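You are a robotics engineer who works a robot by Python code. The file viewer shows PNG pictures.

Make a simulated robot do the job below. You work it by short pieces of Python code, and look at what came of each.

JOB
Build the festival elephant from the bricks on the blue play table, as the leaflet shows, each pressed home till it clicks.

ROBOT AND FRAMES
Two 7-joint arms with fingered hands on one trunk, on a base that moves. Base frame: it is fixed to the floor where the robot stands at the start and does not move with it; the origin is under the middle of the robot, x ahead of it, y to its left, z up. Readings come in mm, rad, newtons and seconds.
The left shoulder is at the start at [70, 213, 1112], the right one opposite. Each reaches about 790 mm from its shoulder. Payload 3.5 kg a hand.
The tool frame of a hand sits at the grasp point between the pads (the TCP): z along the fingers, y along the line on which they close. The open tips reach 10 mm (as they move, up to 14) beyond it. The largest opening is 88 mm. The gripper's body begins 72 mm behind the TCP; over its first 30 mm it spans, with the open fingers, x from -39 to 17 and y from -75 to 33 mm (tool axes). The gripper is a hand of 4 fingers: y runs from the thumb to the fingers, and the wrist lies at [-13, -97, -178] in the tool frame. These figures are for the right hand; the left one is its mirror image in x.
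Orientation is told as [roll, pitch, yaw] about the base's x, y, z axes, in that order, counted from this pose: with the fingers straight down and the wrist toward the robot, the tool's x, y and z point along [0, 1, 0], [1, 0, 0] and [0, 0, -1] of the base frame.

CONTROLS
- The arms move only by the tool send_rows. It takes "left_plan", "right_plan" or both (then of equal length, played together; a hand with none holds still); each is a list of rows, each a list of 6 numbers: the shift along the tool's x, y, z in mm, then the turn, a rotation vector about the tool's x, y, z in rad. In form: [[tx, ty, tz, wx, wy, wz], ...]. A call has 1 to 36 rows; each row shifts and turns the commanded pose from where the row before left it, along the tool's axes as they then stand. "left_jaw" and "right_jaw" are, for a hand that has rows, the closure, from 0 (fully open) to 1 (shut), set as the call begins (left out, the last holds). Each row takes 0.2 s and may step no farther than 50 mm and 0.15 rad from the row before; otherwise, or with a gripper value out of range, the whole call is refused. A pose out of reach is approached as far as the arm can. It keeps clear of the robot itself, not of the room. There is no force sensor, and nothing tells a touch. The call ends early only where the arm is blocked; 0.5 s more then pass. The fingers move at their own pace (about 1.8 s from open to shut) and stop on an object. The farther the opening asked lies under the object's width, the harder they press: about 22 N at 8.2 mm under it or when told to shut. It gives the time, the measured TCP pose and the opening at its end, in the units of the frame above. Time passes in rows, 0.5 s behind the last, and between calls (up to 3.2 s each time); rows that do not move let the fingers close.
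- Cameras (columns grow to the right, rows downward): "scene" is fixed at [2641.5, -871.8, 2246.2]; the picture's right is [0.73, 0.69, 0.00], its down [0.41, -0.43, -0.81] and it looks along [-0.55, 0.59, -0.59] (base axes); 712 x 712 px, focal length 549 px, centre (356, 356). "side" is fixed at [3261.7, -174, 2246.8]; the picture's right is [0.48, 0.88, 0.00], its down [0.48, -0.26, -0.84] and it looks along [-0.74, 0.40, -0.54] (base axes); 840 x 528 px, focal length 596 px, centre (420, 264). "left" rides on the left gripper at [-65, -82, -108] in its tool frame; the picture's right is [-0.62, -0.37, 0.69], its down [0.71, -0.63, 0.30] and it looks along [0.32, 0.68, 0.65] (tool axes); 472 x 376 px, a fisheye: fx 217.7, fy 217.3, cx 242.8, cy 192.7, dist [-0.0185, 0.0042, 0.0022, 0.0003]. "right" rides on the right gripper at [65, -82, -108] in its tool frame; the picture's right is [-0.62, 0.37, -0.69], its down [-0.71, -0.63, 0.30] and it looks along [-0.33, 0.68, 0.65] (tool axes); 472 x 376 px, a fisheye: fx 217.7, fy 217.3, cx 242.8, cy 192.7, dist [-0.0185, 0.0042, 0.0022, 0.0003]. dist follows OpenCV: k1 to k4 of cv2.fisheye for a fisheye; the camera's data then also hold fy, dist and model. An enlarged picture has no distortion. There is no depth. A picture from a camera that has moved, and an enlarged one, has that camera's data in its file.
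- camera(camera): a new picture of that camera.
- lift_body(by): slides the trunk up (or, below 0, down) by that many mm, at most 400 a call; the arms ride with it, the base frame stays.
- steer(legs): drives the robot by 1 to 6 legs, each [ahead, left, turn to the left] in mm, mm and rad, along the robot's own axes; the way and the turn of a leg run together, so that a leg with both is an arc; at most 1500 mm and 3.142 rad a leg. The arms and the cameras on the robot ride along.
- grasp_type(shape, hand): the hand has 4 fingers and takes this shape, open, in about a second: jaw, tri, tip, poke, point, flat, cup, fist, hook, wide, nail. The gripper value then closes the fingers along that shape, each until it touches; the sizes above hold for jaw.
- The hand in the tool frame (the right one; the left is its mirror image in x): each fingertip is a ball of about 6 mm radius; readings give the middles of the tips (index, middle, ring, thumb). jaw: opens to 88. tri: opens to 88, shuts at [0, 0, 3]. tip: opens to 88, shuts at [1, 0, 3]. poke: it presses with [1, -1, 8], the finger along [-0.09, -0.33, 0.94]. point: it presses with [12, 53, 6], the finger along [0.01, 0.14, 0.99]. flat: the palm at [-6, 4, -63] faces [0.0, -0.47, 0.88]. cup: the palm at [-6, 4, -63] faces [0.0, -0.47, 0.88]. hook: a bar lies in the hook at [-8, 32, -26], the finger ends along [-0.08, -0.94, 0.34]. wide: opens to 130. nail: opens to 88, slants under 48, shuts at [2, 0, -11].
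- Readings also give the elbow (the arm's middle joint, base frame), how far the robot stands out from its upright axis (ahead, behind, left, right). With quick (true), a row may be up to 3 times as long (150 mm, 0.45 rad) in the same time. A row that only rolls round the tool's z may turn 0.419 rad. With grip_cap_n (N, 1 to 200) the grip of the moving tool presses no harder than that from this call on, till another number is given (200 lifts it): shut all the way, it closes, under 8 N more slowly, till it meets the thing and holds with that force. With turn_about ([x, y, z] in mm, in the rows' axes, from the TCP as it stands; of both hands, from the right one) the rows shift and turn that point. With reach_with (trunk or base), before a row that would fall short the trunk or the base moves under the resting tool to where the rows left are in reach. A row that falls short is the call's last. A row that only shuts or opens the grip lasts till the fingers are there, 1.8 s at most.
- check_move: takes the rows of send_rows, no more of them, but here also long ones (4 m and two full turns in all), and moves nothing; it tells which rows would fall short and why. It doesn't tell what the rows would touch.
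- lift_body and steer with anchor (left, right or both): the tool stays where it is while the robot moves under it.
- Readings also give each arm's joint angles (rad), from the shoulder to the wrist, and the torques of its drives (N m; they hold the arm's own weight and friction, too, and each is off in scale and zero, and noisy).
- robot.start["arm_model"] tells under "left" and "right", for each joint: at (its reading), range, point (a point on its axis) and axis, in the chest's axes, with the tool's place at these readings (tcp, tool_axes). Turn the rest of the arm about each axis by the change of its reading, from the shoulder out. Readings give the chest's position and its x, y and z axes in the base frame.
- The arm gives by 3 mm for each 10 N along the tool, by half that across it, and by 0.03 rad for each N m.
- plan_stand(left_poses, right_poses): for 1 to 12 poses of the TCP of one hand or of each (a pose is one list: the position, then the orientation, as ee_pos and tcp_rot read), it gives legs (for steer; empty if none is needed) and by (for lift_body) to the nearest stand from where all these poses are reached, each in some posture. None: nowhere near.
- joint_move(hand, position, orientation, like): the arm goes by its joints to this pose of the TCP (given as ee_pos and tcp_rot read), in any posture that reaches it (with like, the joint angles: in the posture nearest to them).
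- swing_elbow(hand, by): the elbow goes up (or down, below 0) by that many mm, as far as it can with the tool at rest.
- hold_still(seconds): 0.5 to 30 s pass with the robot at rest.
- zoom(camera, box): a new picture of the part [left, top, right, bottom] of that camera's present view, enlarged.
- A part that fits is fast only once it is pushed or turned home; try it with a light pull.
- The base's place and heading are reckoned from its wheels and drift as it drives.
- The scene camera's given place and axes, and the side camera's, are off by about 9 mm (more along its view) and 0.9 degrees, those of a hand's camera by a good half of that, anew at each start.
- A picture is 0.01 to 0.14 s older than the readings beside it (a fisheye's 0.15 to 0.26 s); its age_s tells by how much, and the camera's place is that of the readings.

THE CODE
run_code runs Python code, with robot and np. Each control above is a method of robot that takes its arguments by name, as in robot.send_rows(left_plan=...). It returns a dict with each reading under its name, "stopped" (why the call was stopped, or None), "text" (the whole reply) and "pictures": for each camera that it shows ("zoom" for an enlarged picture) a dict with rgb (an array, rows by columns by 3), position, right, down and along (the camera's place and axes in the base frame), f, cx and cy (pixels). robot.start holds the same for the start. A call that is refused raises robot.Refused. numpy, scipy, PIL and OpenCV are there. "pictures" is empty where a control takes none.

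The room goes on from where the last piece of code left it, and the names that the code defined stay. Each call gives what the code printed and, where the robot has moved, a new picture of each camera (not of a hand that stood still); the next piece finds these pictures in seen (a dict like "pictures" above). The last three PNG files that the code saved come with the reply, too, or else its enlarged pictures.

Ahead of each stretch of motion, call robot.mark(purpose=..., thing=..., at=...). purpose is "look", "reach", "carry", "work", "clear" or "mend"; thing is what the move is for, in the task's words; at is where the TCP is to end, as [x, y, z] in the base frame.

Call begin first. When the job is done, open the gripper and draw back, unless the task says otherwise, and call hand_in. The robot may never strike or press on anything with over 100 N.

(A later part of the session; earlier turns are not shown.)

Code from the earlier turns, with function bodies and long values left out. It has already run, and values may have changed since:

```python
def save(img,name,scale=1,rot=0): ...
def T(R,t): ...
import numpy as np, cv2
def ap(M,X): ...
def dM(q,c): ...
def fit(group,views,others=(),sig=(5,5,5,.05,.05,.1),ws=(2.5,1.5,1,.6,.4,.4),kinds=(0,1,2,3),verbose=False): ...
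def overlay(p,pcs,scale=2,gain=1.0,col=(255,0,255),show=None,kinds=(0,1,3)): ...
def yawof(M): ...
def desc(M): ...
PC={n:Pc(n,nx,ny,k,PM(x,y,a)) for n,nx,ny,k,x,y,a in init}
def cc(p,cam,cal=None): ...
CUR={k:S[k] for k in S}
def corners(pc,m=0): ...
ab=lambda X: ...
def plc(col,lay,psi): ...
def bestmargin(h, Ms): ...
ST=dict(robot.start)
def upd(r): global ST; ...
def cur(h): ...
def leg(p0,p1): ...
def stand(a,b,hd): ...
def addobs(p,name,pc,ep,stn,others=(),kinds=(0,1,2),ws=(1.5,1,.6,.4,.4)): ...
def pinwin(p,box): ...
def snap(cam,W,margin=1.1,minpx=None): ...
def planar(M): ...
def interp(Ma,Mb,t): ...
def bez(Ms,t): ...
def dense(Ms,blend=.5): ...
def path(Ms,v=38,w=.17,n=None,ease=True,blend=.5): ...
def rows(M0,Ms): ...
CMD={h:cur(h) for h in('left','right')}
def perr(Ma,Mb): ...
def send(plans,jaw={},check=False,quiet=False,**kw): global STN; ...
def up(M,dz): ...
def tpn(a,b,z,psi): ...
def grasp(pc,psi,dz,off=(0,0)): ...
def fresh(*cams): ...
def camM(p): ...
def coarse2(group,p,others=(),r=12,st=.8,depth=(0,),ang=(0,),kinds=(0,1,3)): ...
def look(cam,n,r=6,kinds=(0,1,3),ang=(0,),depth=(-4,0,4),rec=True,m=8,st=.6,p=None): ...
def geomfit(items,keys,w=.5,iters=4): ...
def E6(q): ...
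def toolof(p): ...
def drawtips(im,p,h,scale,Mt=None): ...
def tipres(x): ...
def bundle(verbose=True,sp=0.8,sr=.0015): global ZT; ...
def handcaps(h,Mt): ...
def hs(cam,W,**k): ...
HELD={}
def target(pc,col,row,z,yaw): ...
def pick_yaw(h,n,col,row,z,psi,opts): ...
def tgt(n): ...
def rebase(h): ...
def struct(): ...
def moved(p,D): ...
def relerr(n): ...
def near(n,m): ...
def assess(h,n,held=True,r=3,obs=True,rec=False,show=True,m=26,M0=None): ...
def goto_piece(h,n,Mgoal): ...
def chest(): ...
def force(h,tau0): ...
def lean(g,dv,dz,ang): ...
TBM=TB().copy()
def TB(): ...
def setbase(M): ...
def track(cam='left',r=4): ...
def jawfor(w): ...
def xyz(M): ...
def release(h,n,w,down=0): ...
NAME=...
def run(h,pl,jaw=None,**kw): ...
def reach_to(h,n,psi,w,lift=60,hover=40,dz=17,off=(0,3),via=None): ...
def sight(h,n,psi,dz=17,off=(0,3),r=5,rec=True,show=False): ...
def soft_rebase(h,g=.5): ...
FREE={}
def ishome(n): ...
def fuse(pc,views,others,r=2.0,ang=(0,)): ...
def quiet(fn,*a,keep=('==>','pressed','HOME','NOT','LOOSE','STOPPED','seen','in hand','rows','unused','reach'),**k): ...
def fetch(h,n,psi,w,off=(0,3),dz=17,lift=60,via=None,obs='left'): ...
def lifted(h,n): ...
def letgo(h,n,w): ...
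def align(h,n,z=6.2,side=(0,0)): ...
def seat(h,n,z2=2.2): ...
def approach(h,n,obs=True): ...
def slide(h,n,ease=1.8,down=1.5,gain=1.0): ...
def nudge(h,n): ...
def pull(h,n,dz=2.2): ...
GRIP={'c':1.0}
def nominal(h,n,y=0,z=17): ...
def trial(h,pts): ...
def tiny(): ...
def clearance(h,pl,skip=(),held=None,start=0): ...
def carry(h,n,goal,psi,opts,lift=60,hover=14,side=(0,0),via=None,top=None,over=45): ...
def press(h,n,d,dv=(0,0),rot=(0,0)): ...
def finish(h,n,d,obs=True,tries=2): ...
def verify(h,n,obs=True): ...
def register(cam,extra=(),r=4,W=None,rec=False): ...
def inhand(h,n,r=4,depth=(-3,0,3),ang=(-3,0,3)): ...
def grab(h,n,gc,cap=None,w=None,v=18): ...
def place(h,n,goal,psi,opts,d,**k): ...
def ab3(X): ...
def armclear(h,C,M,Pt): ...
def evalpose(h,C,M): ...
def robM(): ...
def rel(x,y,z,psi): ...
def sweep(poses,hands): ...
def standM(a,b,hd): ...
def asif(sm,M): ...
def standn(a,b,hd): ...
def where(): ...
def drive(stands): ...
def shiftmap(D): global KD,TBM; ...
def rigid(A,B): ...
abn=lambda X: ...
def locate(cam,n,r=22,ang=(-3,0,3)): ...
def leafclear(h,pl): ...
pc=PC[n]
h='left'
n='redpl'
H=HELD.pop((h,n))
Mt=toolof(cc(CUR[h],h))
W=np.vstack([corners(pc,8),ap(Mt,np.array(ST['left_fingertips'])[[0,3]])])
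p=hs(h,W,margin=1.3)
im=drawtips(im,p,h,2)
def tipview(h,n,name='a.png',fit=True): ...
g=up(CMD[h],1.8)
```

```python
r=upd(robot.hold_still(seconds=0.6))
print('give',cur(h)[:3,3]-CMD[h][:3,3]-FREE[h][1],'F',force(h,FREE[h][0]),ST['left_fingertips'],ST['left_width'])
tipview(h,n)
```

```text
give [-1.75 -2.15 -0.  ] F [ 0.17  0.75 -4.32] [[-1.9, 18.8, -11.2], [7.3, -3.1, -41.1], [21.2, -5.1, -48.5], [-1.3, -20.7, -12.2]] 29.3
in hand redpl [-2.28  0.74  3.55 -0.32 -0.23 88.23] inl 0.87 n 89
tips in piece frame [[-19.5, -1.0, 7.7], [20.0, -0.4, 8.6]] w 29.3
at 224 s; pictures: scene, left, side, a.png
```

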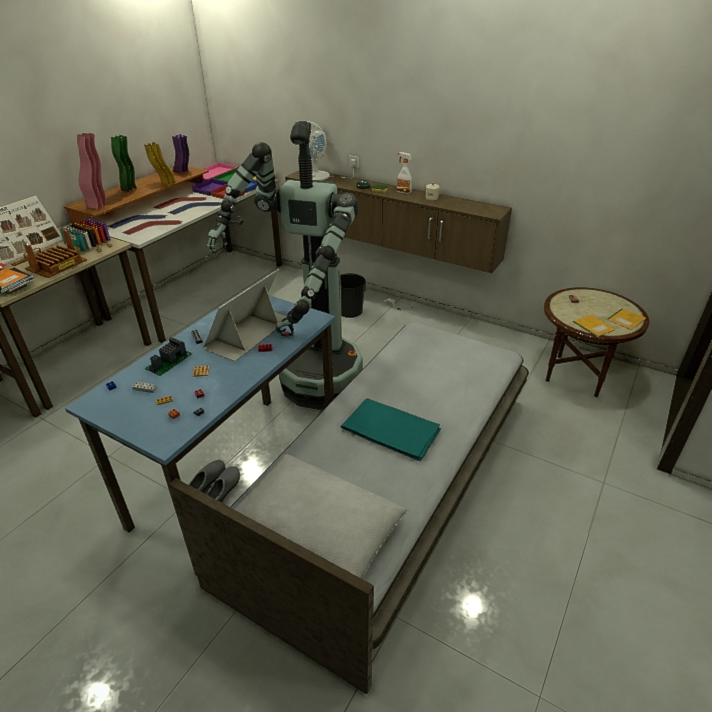

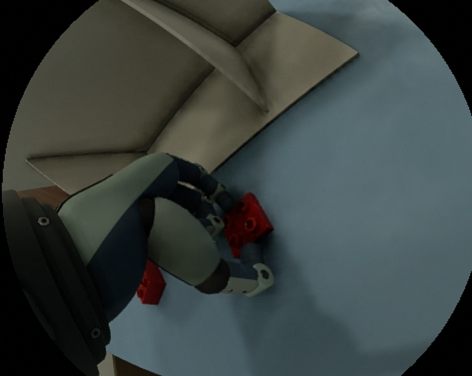

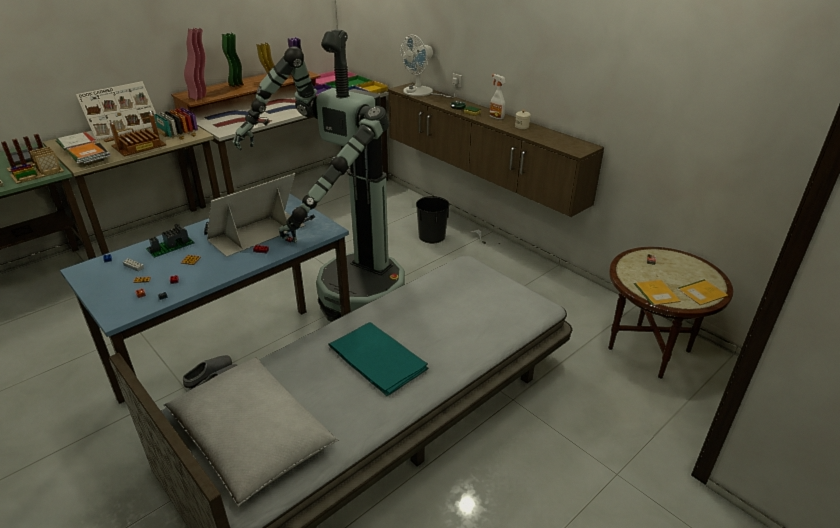

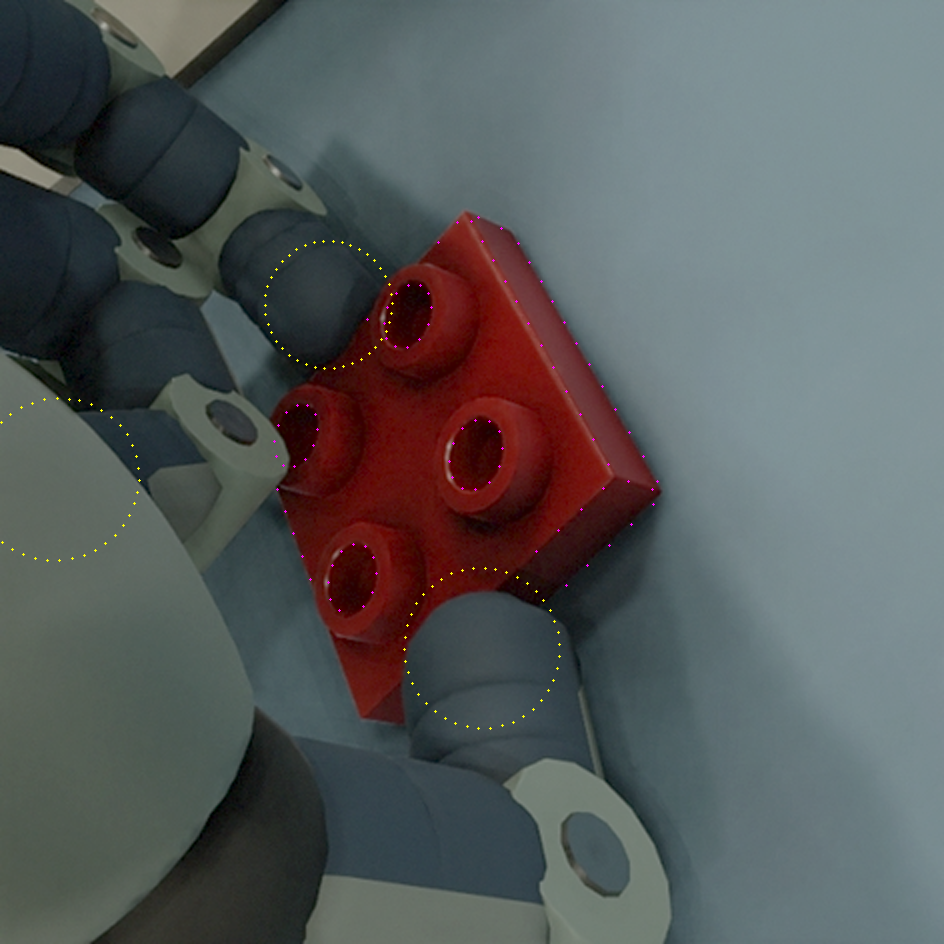

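```python
r=robot.camera(camera='left'); print(r['text'][:1500]); upd(r)
tipview(h,n)
```

```text
taken
in hand redpl [-2.19  0.55  3.45 -0.39 -0.26 88.26] inl 0.92 n 87
tips in piece frame [[-19.3, -0.9, 7.8], [20.2, -0.3, 8.7]] w 29.3
at 224 s; pictures: a.png
```

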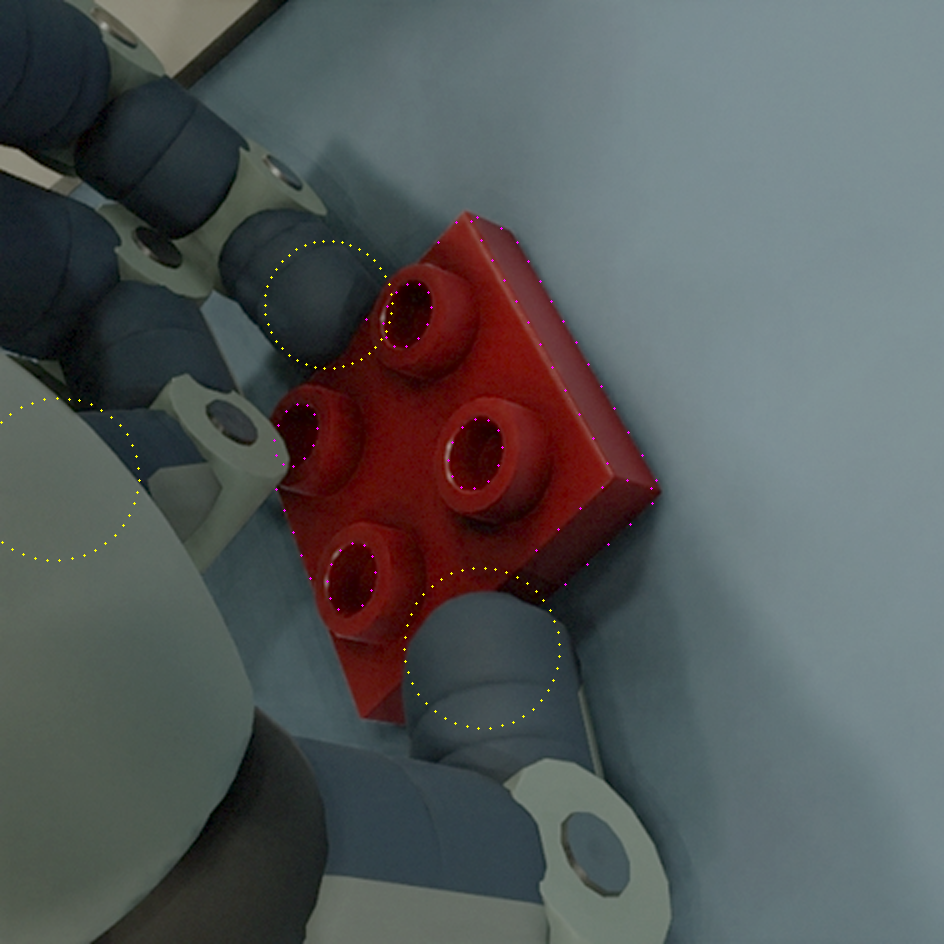

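```python
p=inhand(h,n)
robot.mark(purpose='carry',thing=NAME[n],at=xyz(up(CMD[h],28)))
c=CMD[h]
run(h,[up(c,z) for z in (4,12,20,28)])
print(ST['left_fingertips'],ST['left_width'])
tipview(h,n)
```

```text
in hand redpl [-2.19  0.56  3.45 -0.39 -0.28 88.25] inl 0.9 n 88
left 4 rows; err [ 0.1  -1.21  0.51  0.02  0.03 -0.1 ] w 25.2 q [ 1.34  0.07  0.68  0.66  0.01 -0.77 -1.77] chest z 1249.2
[[-1.3, 18.8, -9.9], [6.8, -3.4, -46.8], [21.5, -5.3, -52.8], [-0.9, -21.0, -11.7]] 25.2
in hand redpl [-3.34  0.07  1.06 -0.8  -0.62 87.39] inl 0.75 n 56
tips in piece frame [[-18.7, -3.0, 9.0], [21.1, -1.6, 10.4]] w 25.2
at 226 s; pictures: scene, left, side, a.png
```

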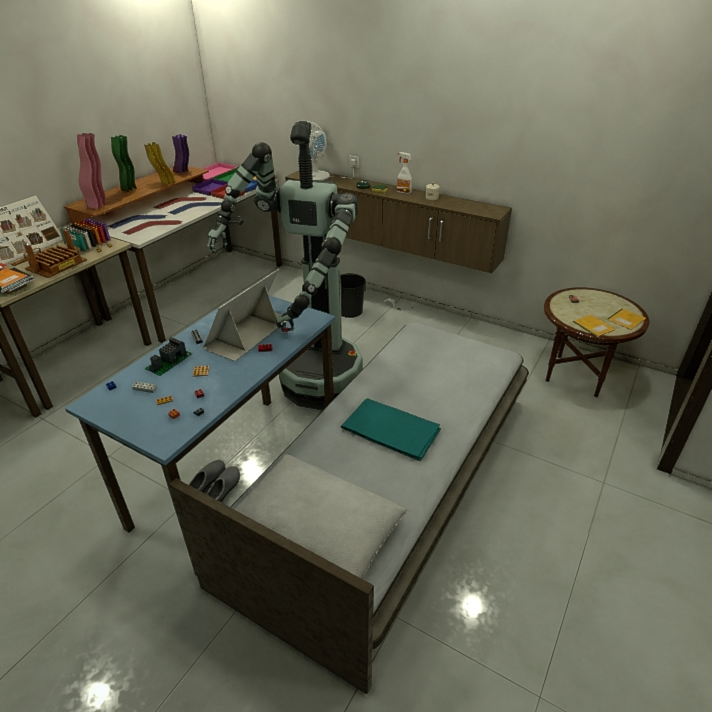

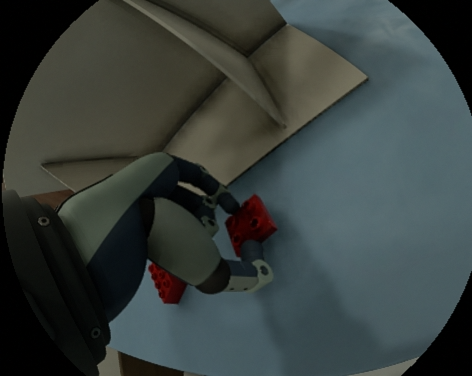

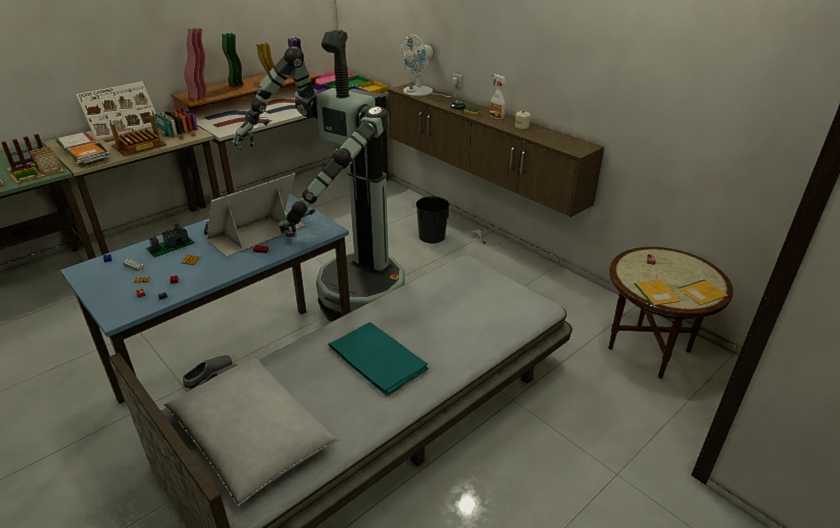

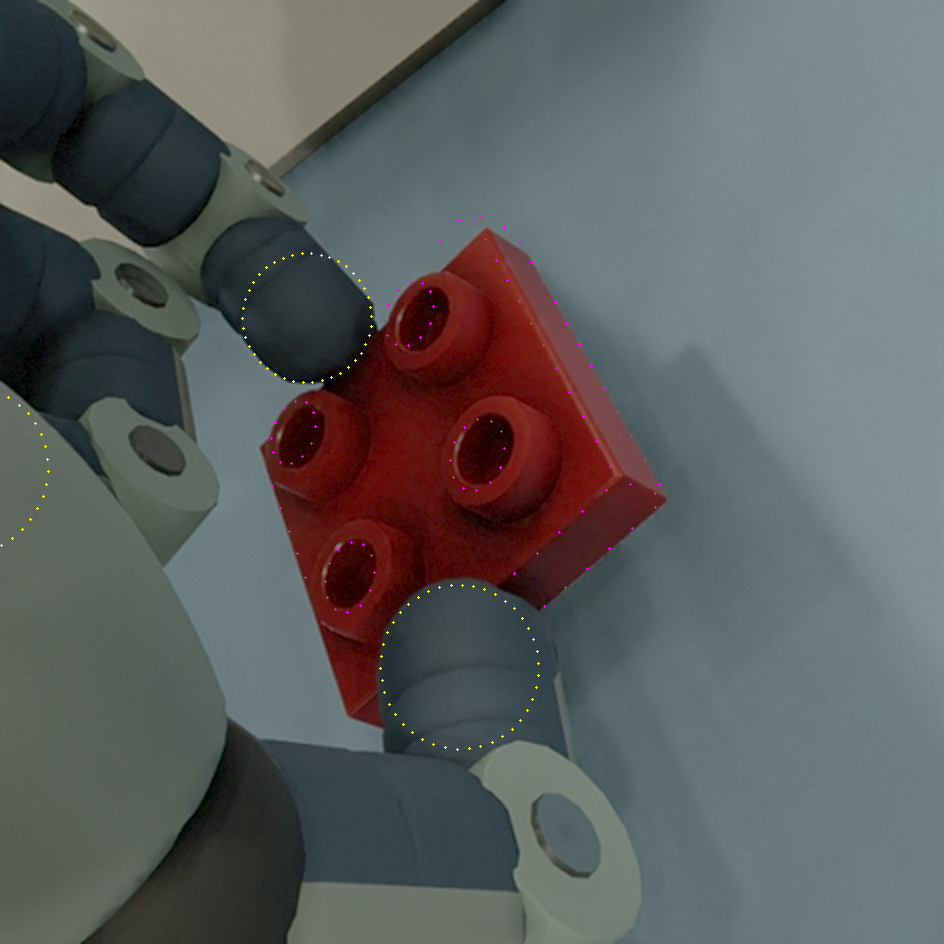

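```python
def inhand2(h,n,r=4,tilts=(-10,-5,0,5,10),show=True):
    """in-hand fit with a search over tilts"""
    pc=PC[n]; fresh(h); Mt=toolof(cc(CUR[h],h))
    if (h,n) in HELD: pc.M=Mt@HELD[h,n]
    p=hs(h,corners(pc,7)); M0=pc.M.copy(); res=[]; c=ap(M0,[0,0,pc.h])
    for ax in(0,1):
        for t in tilts:
            if ax==1 and t==0: continue
            pc.M=dM(np.r_[0,0,0,Mt[:3,ax]*np.radians(t)],c)@M0
            coarse2(pc,p,r=r,st=.5,depth=(-2,0,2),ang=(-3,0,3))
            f=fit(pc,[p],sig=(3,3,3,.15,.15,.1),ws=(1.5,1.2,.8,.5,.35,.3,.3),kinds=(0,1,3)); res.append((f['inl']*f['n'],f,pc.M.copy()))
    _,f,pc.M=max(res,key=lambda x:x[0]); HELD[h,n]=np.linalg.inv(Mt)@pc.M
    print('in hand',n,desc(np.diag([1,-1,-1,1.])@HELD[h,n]),'inl',round(f['inl'],2),'n',f['n'],'w',ST[h+'_width'])
    if show: save(drawtips(overlay(p,[pc],1.5,1.7),p,h,1.5),'a.png')
    return p
p=inhand2(h,n)
print('tips in piece frame',ap(np.linalg.inv(HELD[h,n]),np.array(ST[h+'_fingertips'])[[0,3]]).round(1).tolist())
H_rp0=HELD[h,n].copy()
```

```text
in hand redpl [-2.27  0.29 -0.36 -5.46 -5.36 89.85] inl 0.9 n 93 w 25.2
tips in piece frame [[-18.0, -2.2, 11.9], [21.7, -2.3, 9.9]]
at 226 s; pictures: a.png
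```

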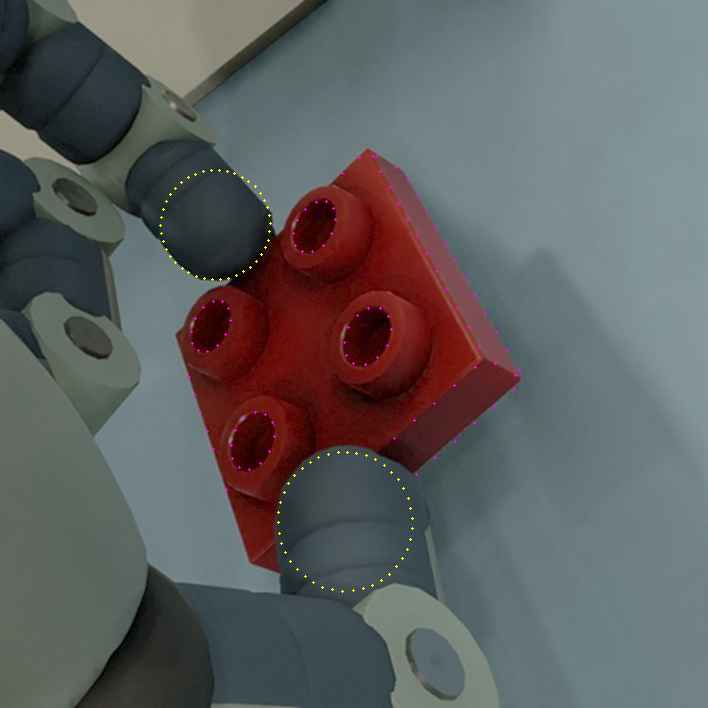

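```python
r=upd(robot.hold_still(seconds=3))
p=inhand2(h,n,tilts=(-3,0,3))
print(ST['left_fingertips'])
print('tips in piece frame',ap(np.linalg.inv(HELD[h,n]),np.array(ST[h+'_fingertips'])[[0,3]]).round(1).tolist())
print(r['text'])
```

```text
in hand redpl [-2.45  0.65 -0.37 -5.69 -5.1  89.58] inl 0.9 n 92 w 25.2
[[-2.6, 18.6, -9.4], [7.3, -2.9, -48.6], [21.1, -4.0, -54.1], [-0.9, -21.0, -11.7]]
tips in piece frame [[-18.3, -1.1, 11.4], [21.4, -2.4, 10.0]]
t: 228.8
left_ee_pos: [890.1, 446.8, 802.0]
left_tcp_rot: [-0.004, -0.006, -2.597]
left_width: 25.2
left_shape: nail
left_fingertips: [[-2.6, 18.6, -9.4], [7.3, -2.9, -48.6], [21.1, -4.0, -54.1], [-0.9, -21.0, -11.7]]
left_joint angles: [1.337, 0.07, 0.686, 0.654, 0.012, -0.768, -1.772]
left_joint torques: [13.54, -1.24, 4.8, -2.07, -0.6, -0.02, -0.02]
left_elbow: [933.4, 721.3, 1158.7]
right_ee_pos: [497.9, 387.9, 1116.3]
right_tcp_rot: [-0.004, -0.008, -1.468]
right_width: 46.0
right_shape: tri
right_fingertips: [[6.9, 29.4, 3.8], [-8.5, 28.9, 3.0], [-20.0, -6.2, -46.5], [-0.1, -29.8, 2.8]]
right_joint angles: [2.801, -0.244, -0.581, 2.405, -0.346, 0.124, 0.141]
right_joint torques: [7.34, -0.76, -2.07, -2.96, 0.06, 0.41, -0.02]
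right_elbow: [529.7, 673.2, 1515.8]
trunk travel left (down, up): [-814.0, 26.0]
robot x, y, heading: [571.2, 915.4, -1.032]
stands out: [623.0, 265.0, 289.0, 375.0]
chest position: [570.8, 910.7, 1249.2]
chest axes: [[0.5114, -0.8593, -0.0033], [0.8593, 0.5114, 0.0003], [0.0015, -0.003, 1.0]]
at 229 s; pictures: scene, side, a.png
```

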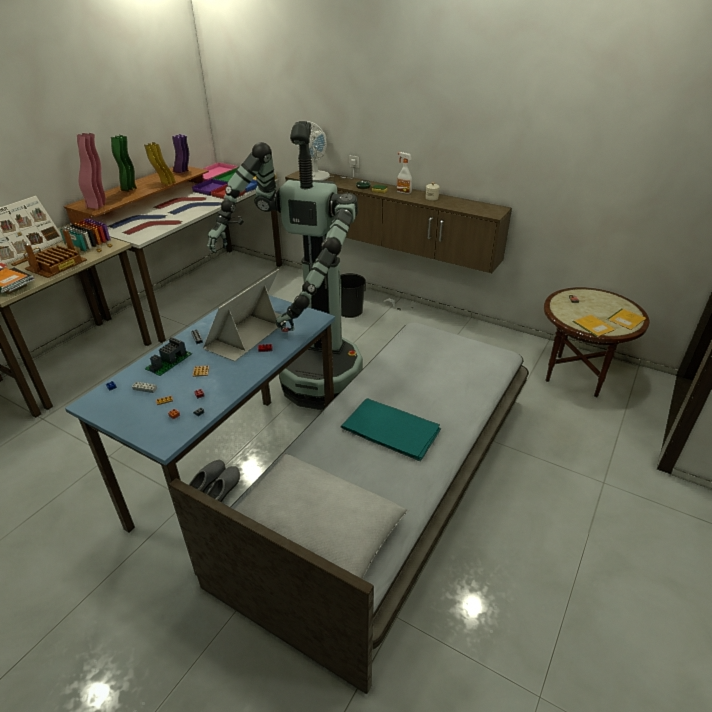

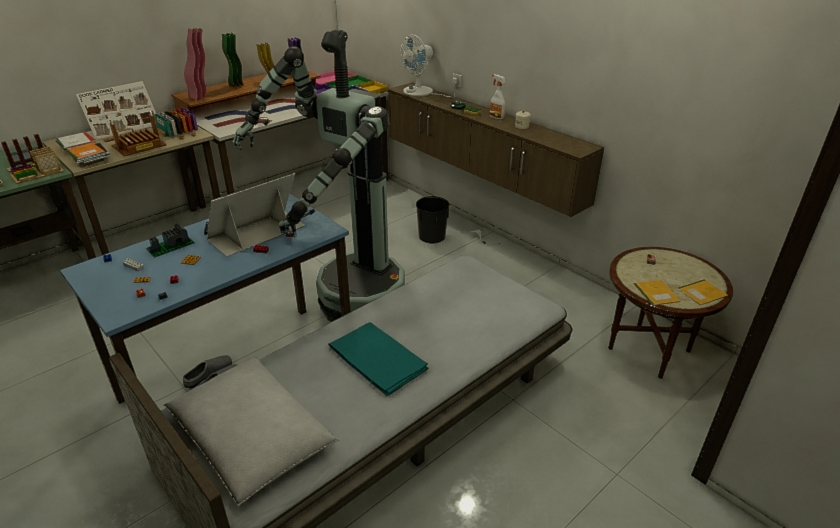

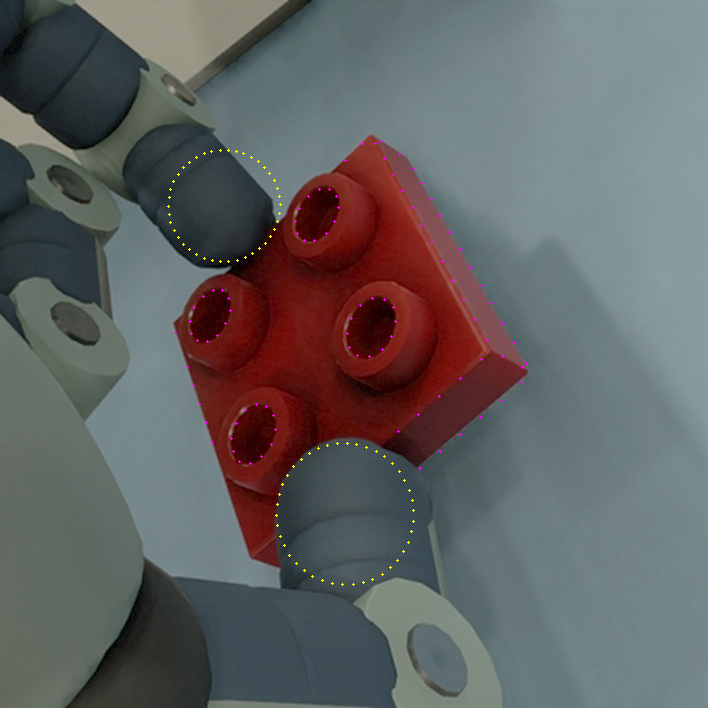

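```python
h='left'; n='redpl'
c=CMD[h]; tr=rel(400,130,960,-70)
pl=path([c,up(c,70),tr],v=30)
print(len(pl),leafclear(h,pl))
robot.mark(purpose='carry',thing=NAME[n],at=xyz(tr))
run(h,pl)
p=inhand2(h,n,tilts=(-3,0,3)); print(ST['left_fingertips'])
```

```text
11 [52, 52, 49, 51, 59, 74, 92, 107, 110, 115, 118]
left 11 rows; err [ 0.28  0.53  0.5  -0.08  0.36 -0.02] w 25.0 q [ 2.1   0.81  0.55  2.17  0.22 -0.02 -1.62] chest z 1250.8
in hand redpl [-1.91  0.61 -0.87 -8.52 -4.73 89.32] inl 0.75 n 91 w 25.0
[[-2.6, 18.6, -9.4], [7.3, -2.9, -48.6], [21.1, -4.0, -54.1], [-0.9, -21.0, -11.7]]
at 231 s; pictures: scene, left, side, a.png
```

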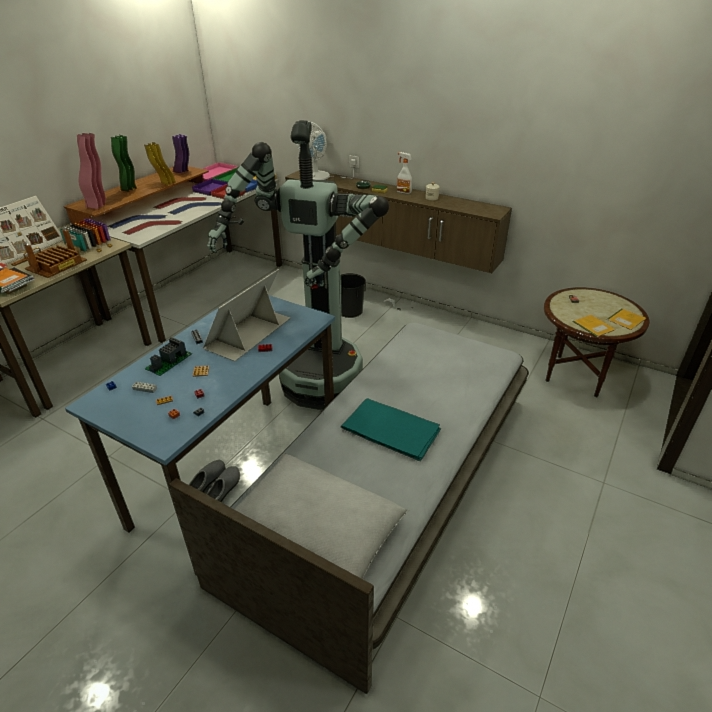

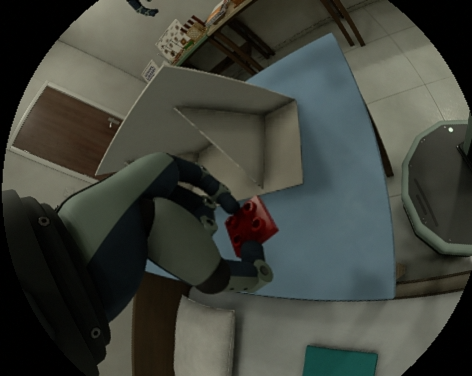

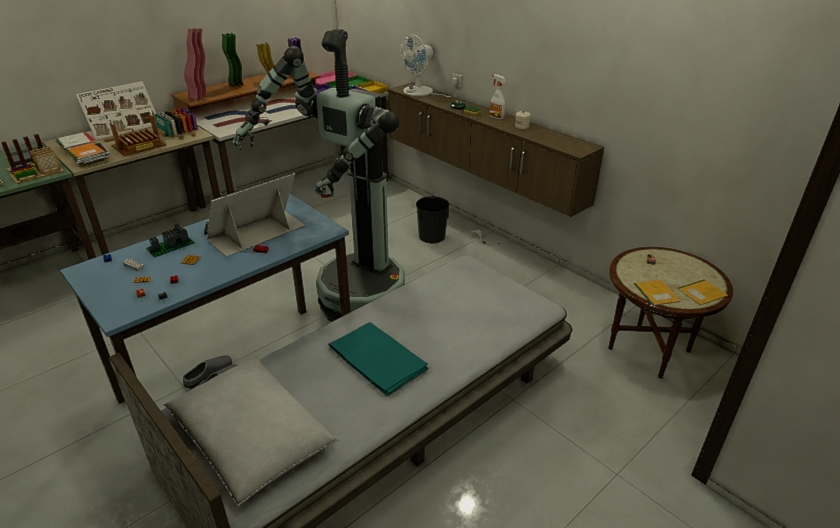

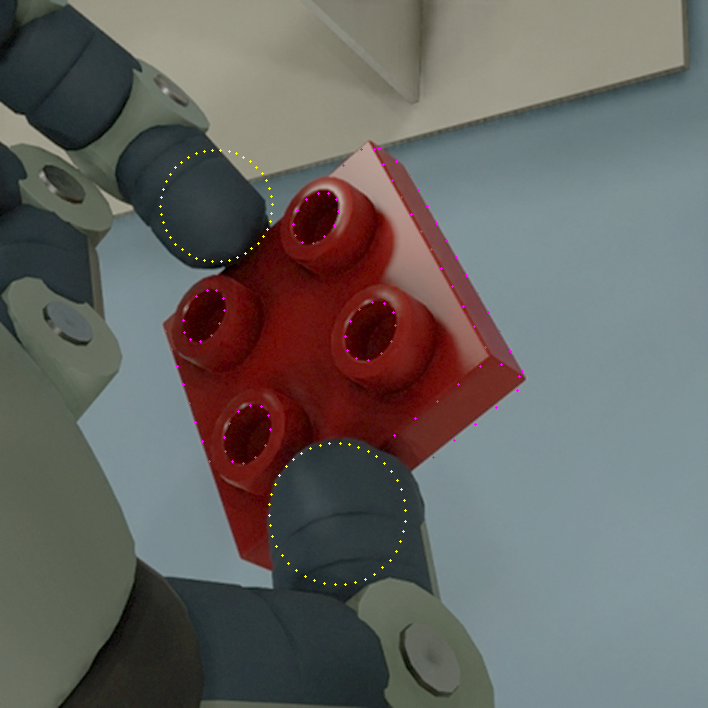

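```python
print(NAME)
robot.mark(purpose='reach',thing=NAME['red24'],at=xyz(grasp(PC['red24'],-142,17)))
drive([(235,1403,-15)])
p=inhand2('left','redpl',tilts=(-3,0,3)); print(ST['left_fingertips'])
save(CUR['right']['rgb'],'r.png',2)
```

```text
{'C24': 'dark grey 2x4 brick', 'D24': 'dark grey 2x4 brick', 'A24': 'dark grey 2x4 brick', 'B24': 'dark grey 2x4 brick', 'd23': 'dark grey 2x3 brick', 'a22': 'dark grey 2x2 brick', 'b22': 'dark grey 2x2 brick', 'F26': 'dark grey 2x6 brick', 'R26': 'dark grey 2x6 brick', 'L26': 'dark grey 2x6 brick', 's22': 'dark grey 2x2 slope', 's24': 'dark grey 2x4 slope', 'white': 'white 2x6 brick', 'blue': 'blue 2x2 brick', 'orange': 'orange 2x2 brick', 'red22': 'red 2x2 brick', 'red24': 'red 2x4 brick', 'redpl': 'red 2x2 plate', 'y24': 'yellow 2x4 plate', 'y44': 'yellow 4x4 plate'}
now [ 228.95 1402.3   -17.67] ['trunk travel left (down, up): [-815.0, 25.0]']
in hand redpl [-1.86  0.87 -0.66 -9.48 -5.02 89.68] inl 0.92 n 91 w 24.9
[[-2.6, 18.6, -9.4], [7.3, -2.9, -48.6], [21.1, -4.0, -54.1], [-0.9, -21.0, -11.7]]
at 235 s; pictures: scene, right, left, side, a.png, r.png
```

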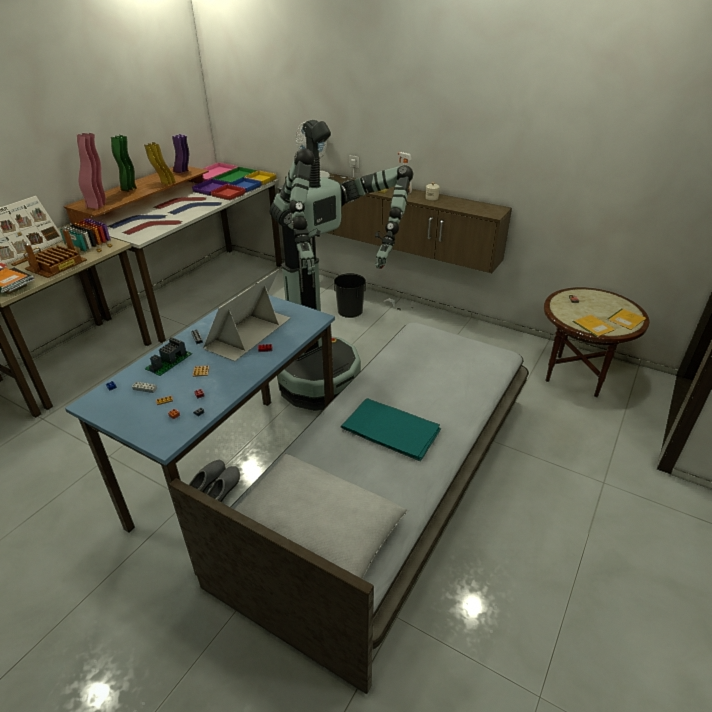

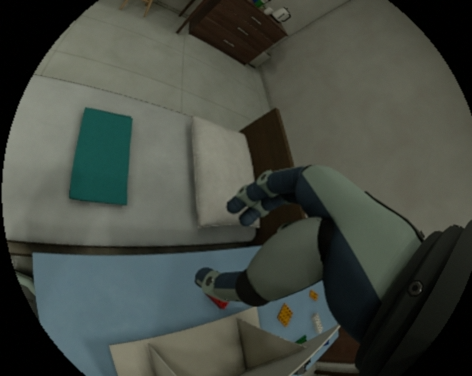

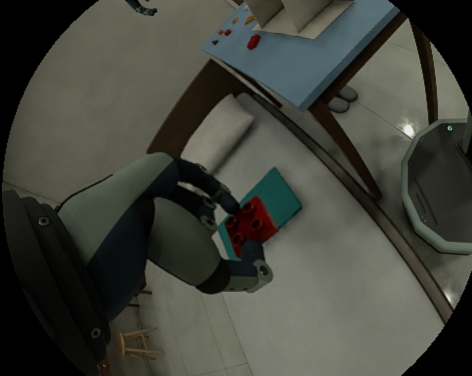

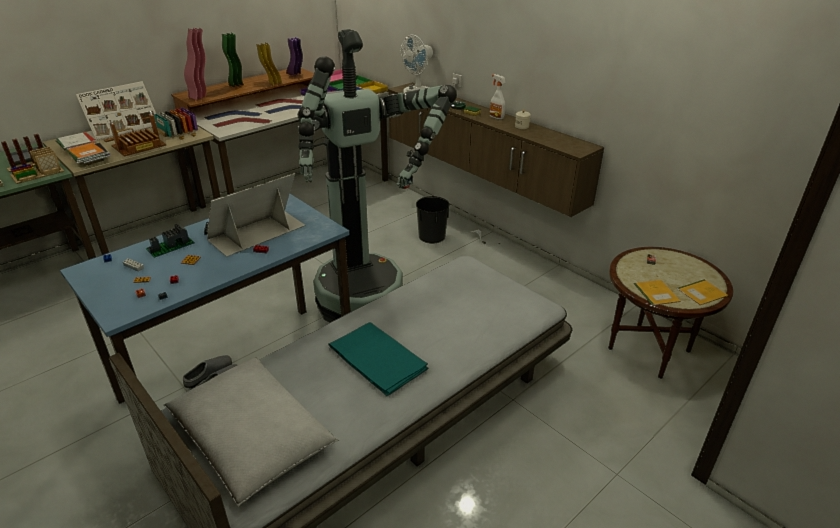

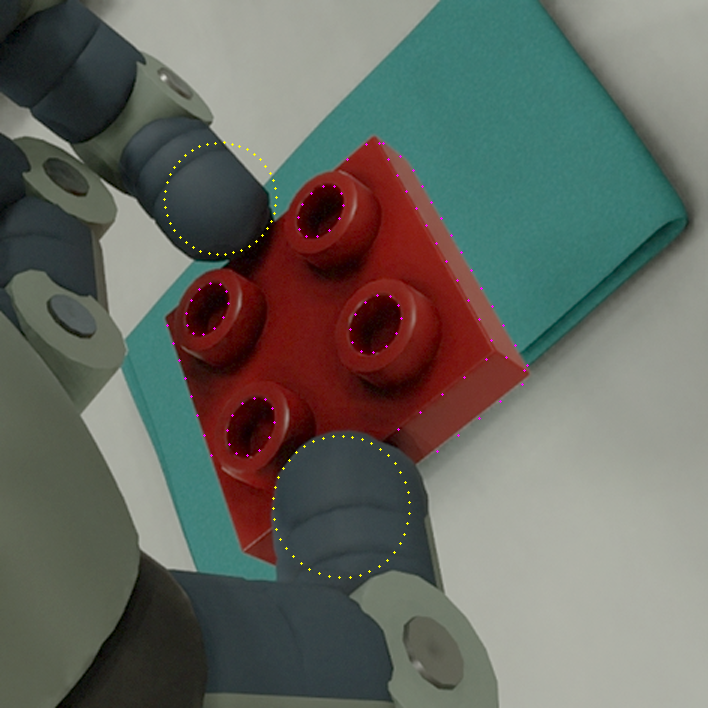

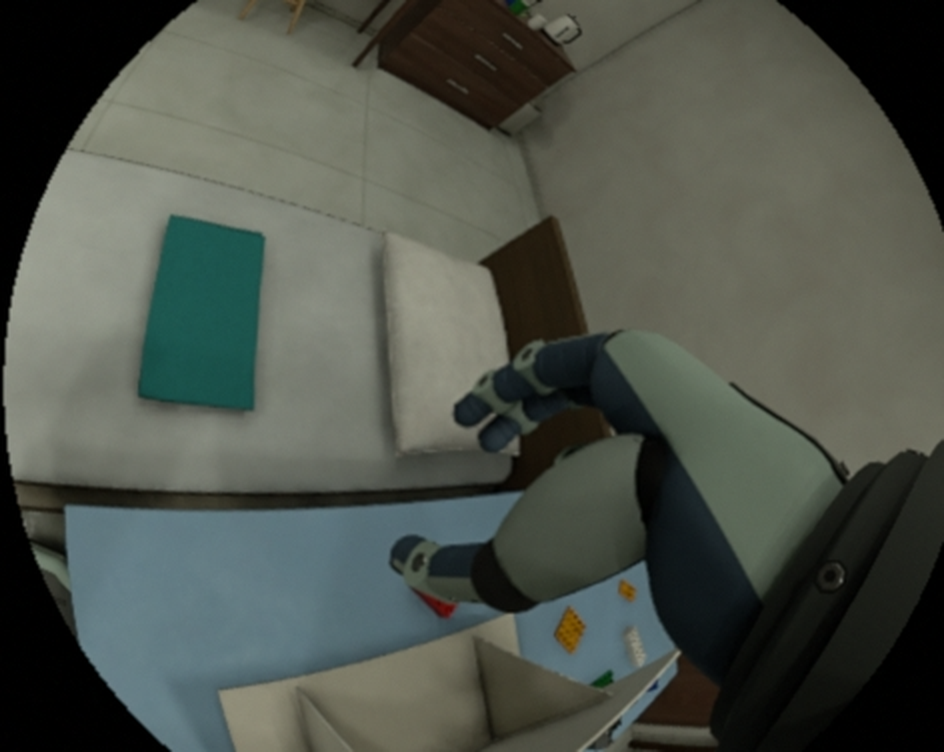

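```python
h='right'; n='red24'
M=locate('left','red24',r=18)
g=grasp(PC[n],-142,17,(0,2)); hv=up(g,40)
c=CMD[h]; print(ab(ap(np.linalg.inv(TBM),c[:3,3])),yawof(np.linalg.inv(TBM)@c)-13)
for via in [tpn(450,760,1100,-135),tpn(490,790,1030,-125),tpn(480,770,980,-135)]:
    pl=path([c,via,up(hv,70),hv]); print(len(pl),leafclear(h,pl)); print(send({h:pl+[up(g,20),g]},check=True).split('\nright fingertips')[0])
```

```text
left red24 [-15.92 -13.08  -2.2   -0.23   0.2   -1.57] 0.89 194
[527.92 962.79] 47.50390222847606
19 [199, 196, 192, 188, 178, 168, 155, 141, 126, 111, 95, 79, 67, 57, 64, 59, 47, 40, 37]
every row is in reach
18 [198, 193, 187, 181, 175, 166, 155, 143, 132, 120, 108, 95, 83, 80, 65, 48, 40, 37]
every row is in reach
18 [197, 191, 182, 174, 167, 158, 147, 136, 125, 115, 105, 96, 89, 83, 64, 48, 40, 37]
every row is in reach
at 235 s; pictures: scene, side, 978_zoom.png
```

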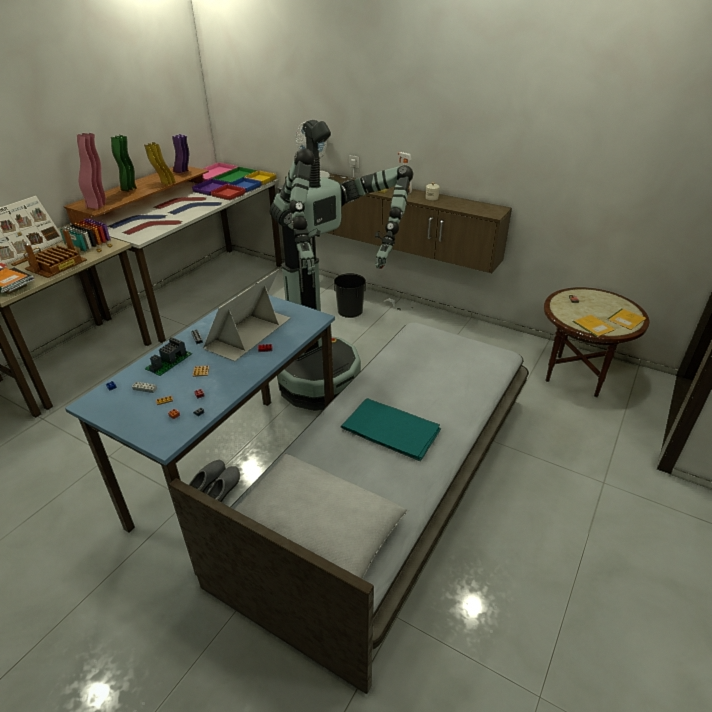

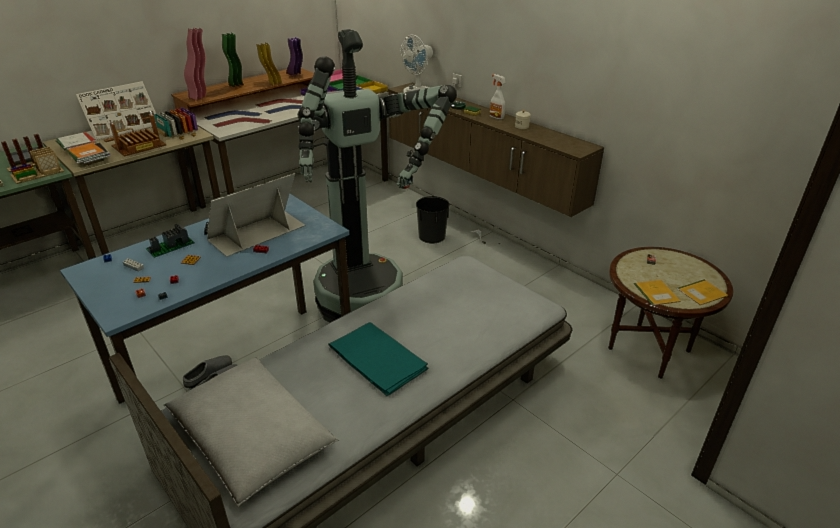

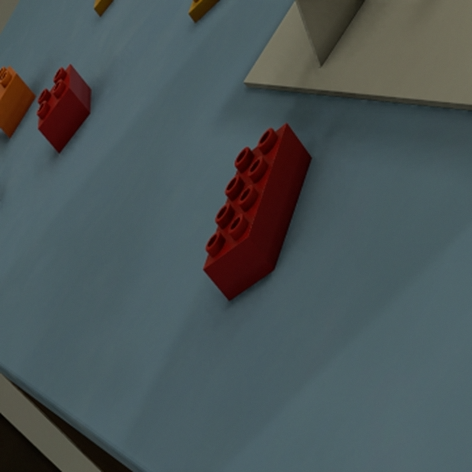

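```python
Mn=planar(M); Mn[2,3]=PC[n].M[2,3]
D=Mn@np.linalg.inv(PC[n].M); shiftmap(D); print(where())
g=grasp(PC[n],-142,17,(0,2)); hv=up(g,42); c=CMD[h]
pl=path([c,tpn(485,780,1000,-130),up(hv,70),hv]); print(len(pl),leafclear(h,pl))
t=send({h:pl+[up(g,20),g]},check=True).split('\nright fingertips')[0]; print(t)
assert 'every row' in t and min(leafclear(h,pl))>20
robot.mark(purpose='reach',thing=NAME[n],at=xyz(g)); run(h,pl,jaw=jawfor(83))
gc=sight(h,n,-142,off=(0,2),r=9,rec=False,show=True); print(perr(gc,CMD[h]))
save(CUR['right']['rgb'],'r.png',2)
```

```text
[ 229.06 1405.73  -16.1 ]
18 [206, 200, 192, 184, 176, 168, 156, 144, 132, 121, 109, 98, 88, 81, 66, 48, 40, 38]
every row is in reach
right 18 rows; err [-0.83  0.06  1.15 -0.29  0.01 -0.1 ] w 81.5 q [ 1.64  0.39 -0.43  1.23  0.27 -0.52  1.63] chest z 1252.9
seen red24 [ 907.47  294.44  780.63   -0.17    0.   -129.03] inl 0.98 n 206
[ -2.44   7.39 -43.14   0.24   0.1    0.54]
at 239 s; pictures: scene, right, side, s.png, r.png
```

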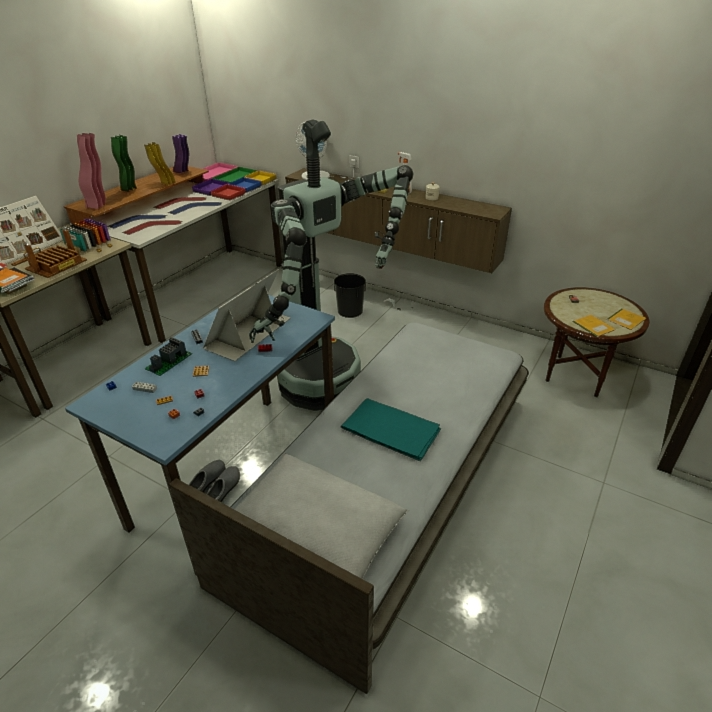

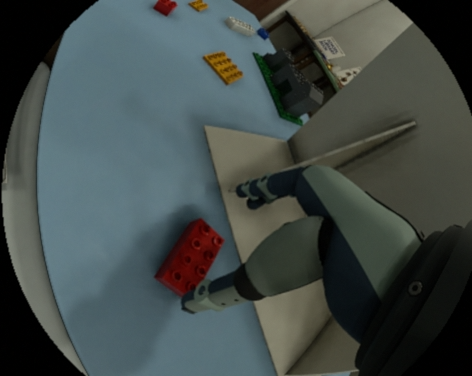

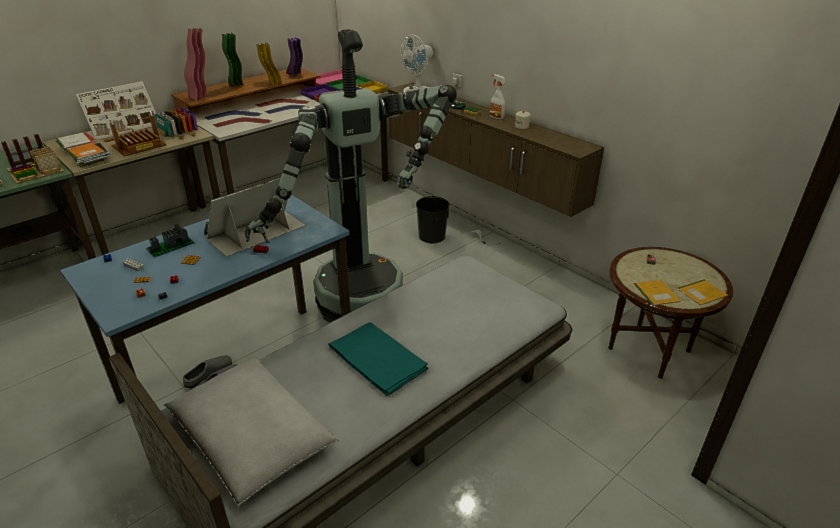

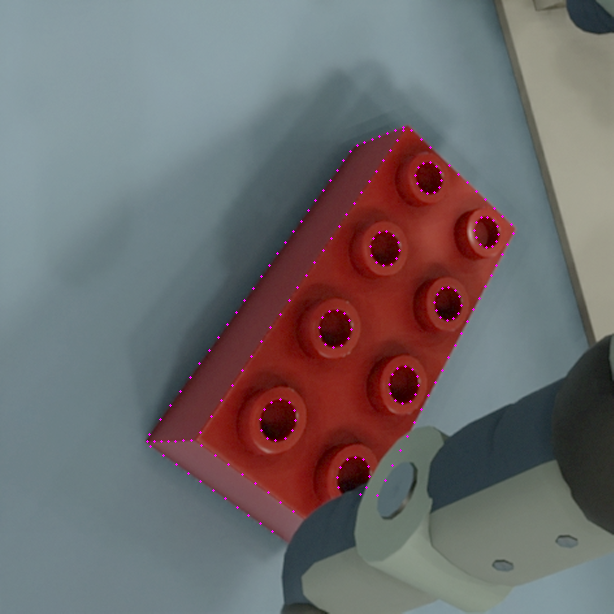

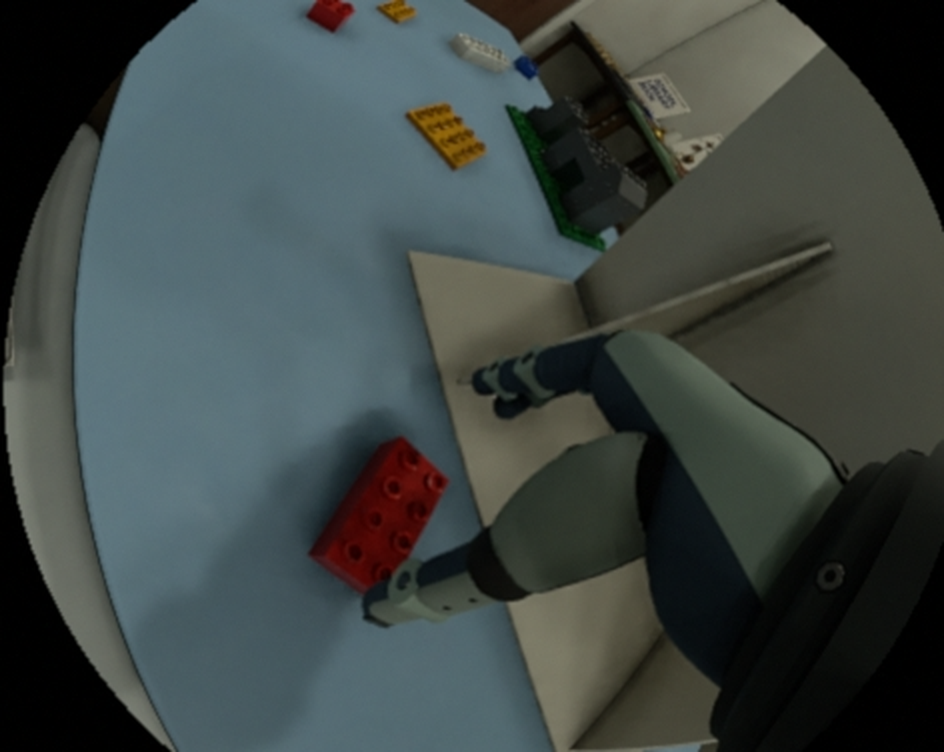

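```python
print(GRIP)
p=grab(h,n,gc); save(drawtips(overlay(p,[PC[n]],1.5,1.7),p,h,1.5),'a.png')
print(ST['right_fingertips'])
# path back up to the travel pose
c=CMD[h]; tr=rel(420,-330,1115,-25)
pl=path([c,up(c,80),tpn(490,790,1000,-125),tr]); print(len(pl),leafclear(h,pl)); print(send({h:pl},check=True).split('\nright fingertips')[0])
```

```text
{'c': 0.375, 'tight': 1.0}
right 1 rows; err [ 0.51  0.38  0.69 -0.09  0.   -0.3 ] w 59.3 q [ 1.5   0.4  -0.37  1.11  0.27 -0.53  1.67] chest z 1252.9
in hand red24 [  0.18  -1.59 -17.95   0.49  -0.31 -89.59] inl 0.93 n 181
[[6.8, 36.0, 4.4], [-6.2, 35.5, 3.4], [-20.9, -5.9, -49.7], [-0.3, -34.2, 3.5]]
18 [36, 43, 58, 79, 91, 97, 107, 118, 130, 142, 155, 168, 176, 184, 192, 201, 207, 210]
every row is in reach
at 242 s; pictures: scene, right, side, a.png
```

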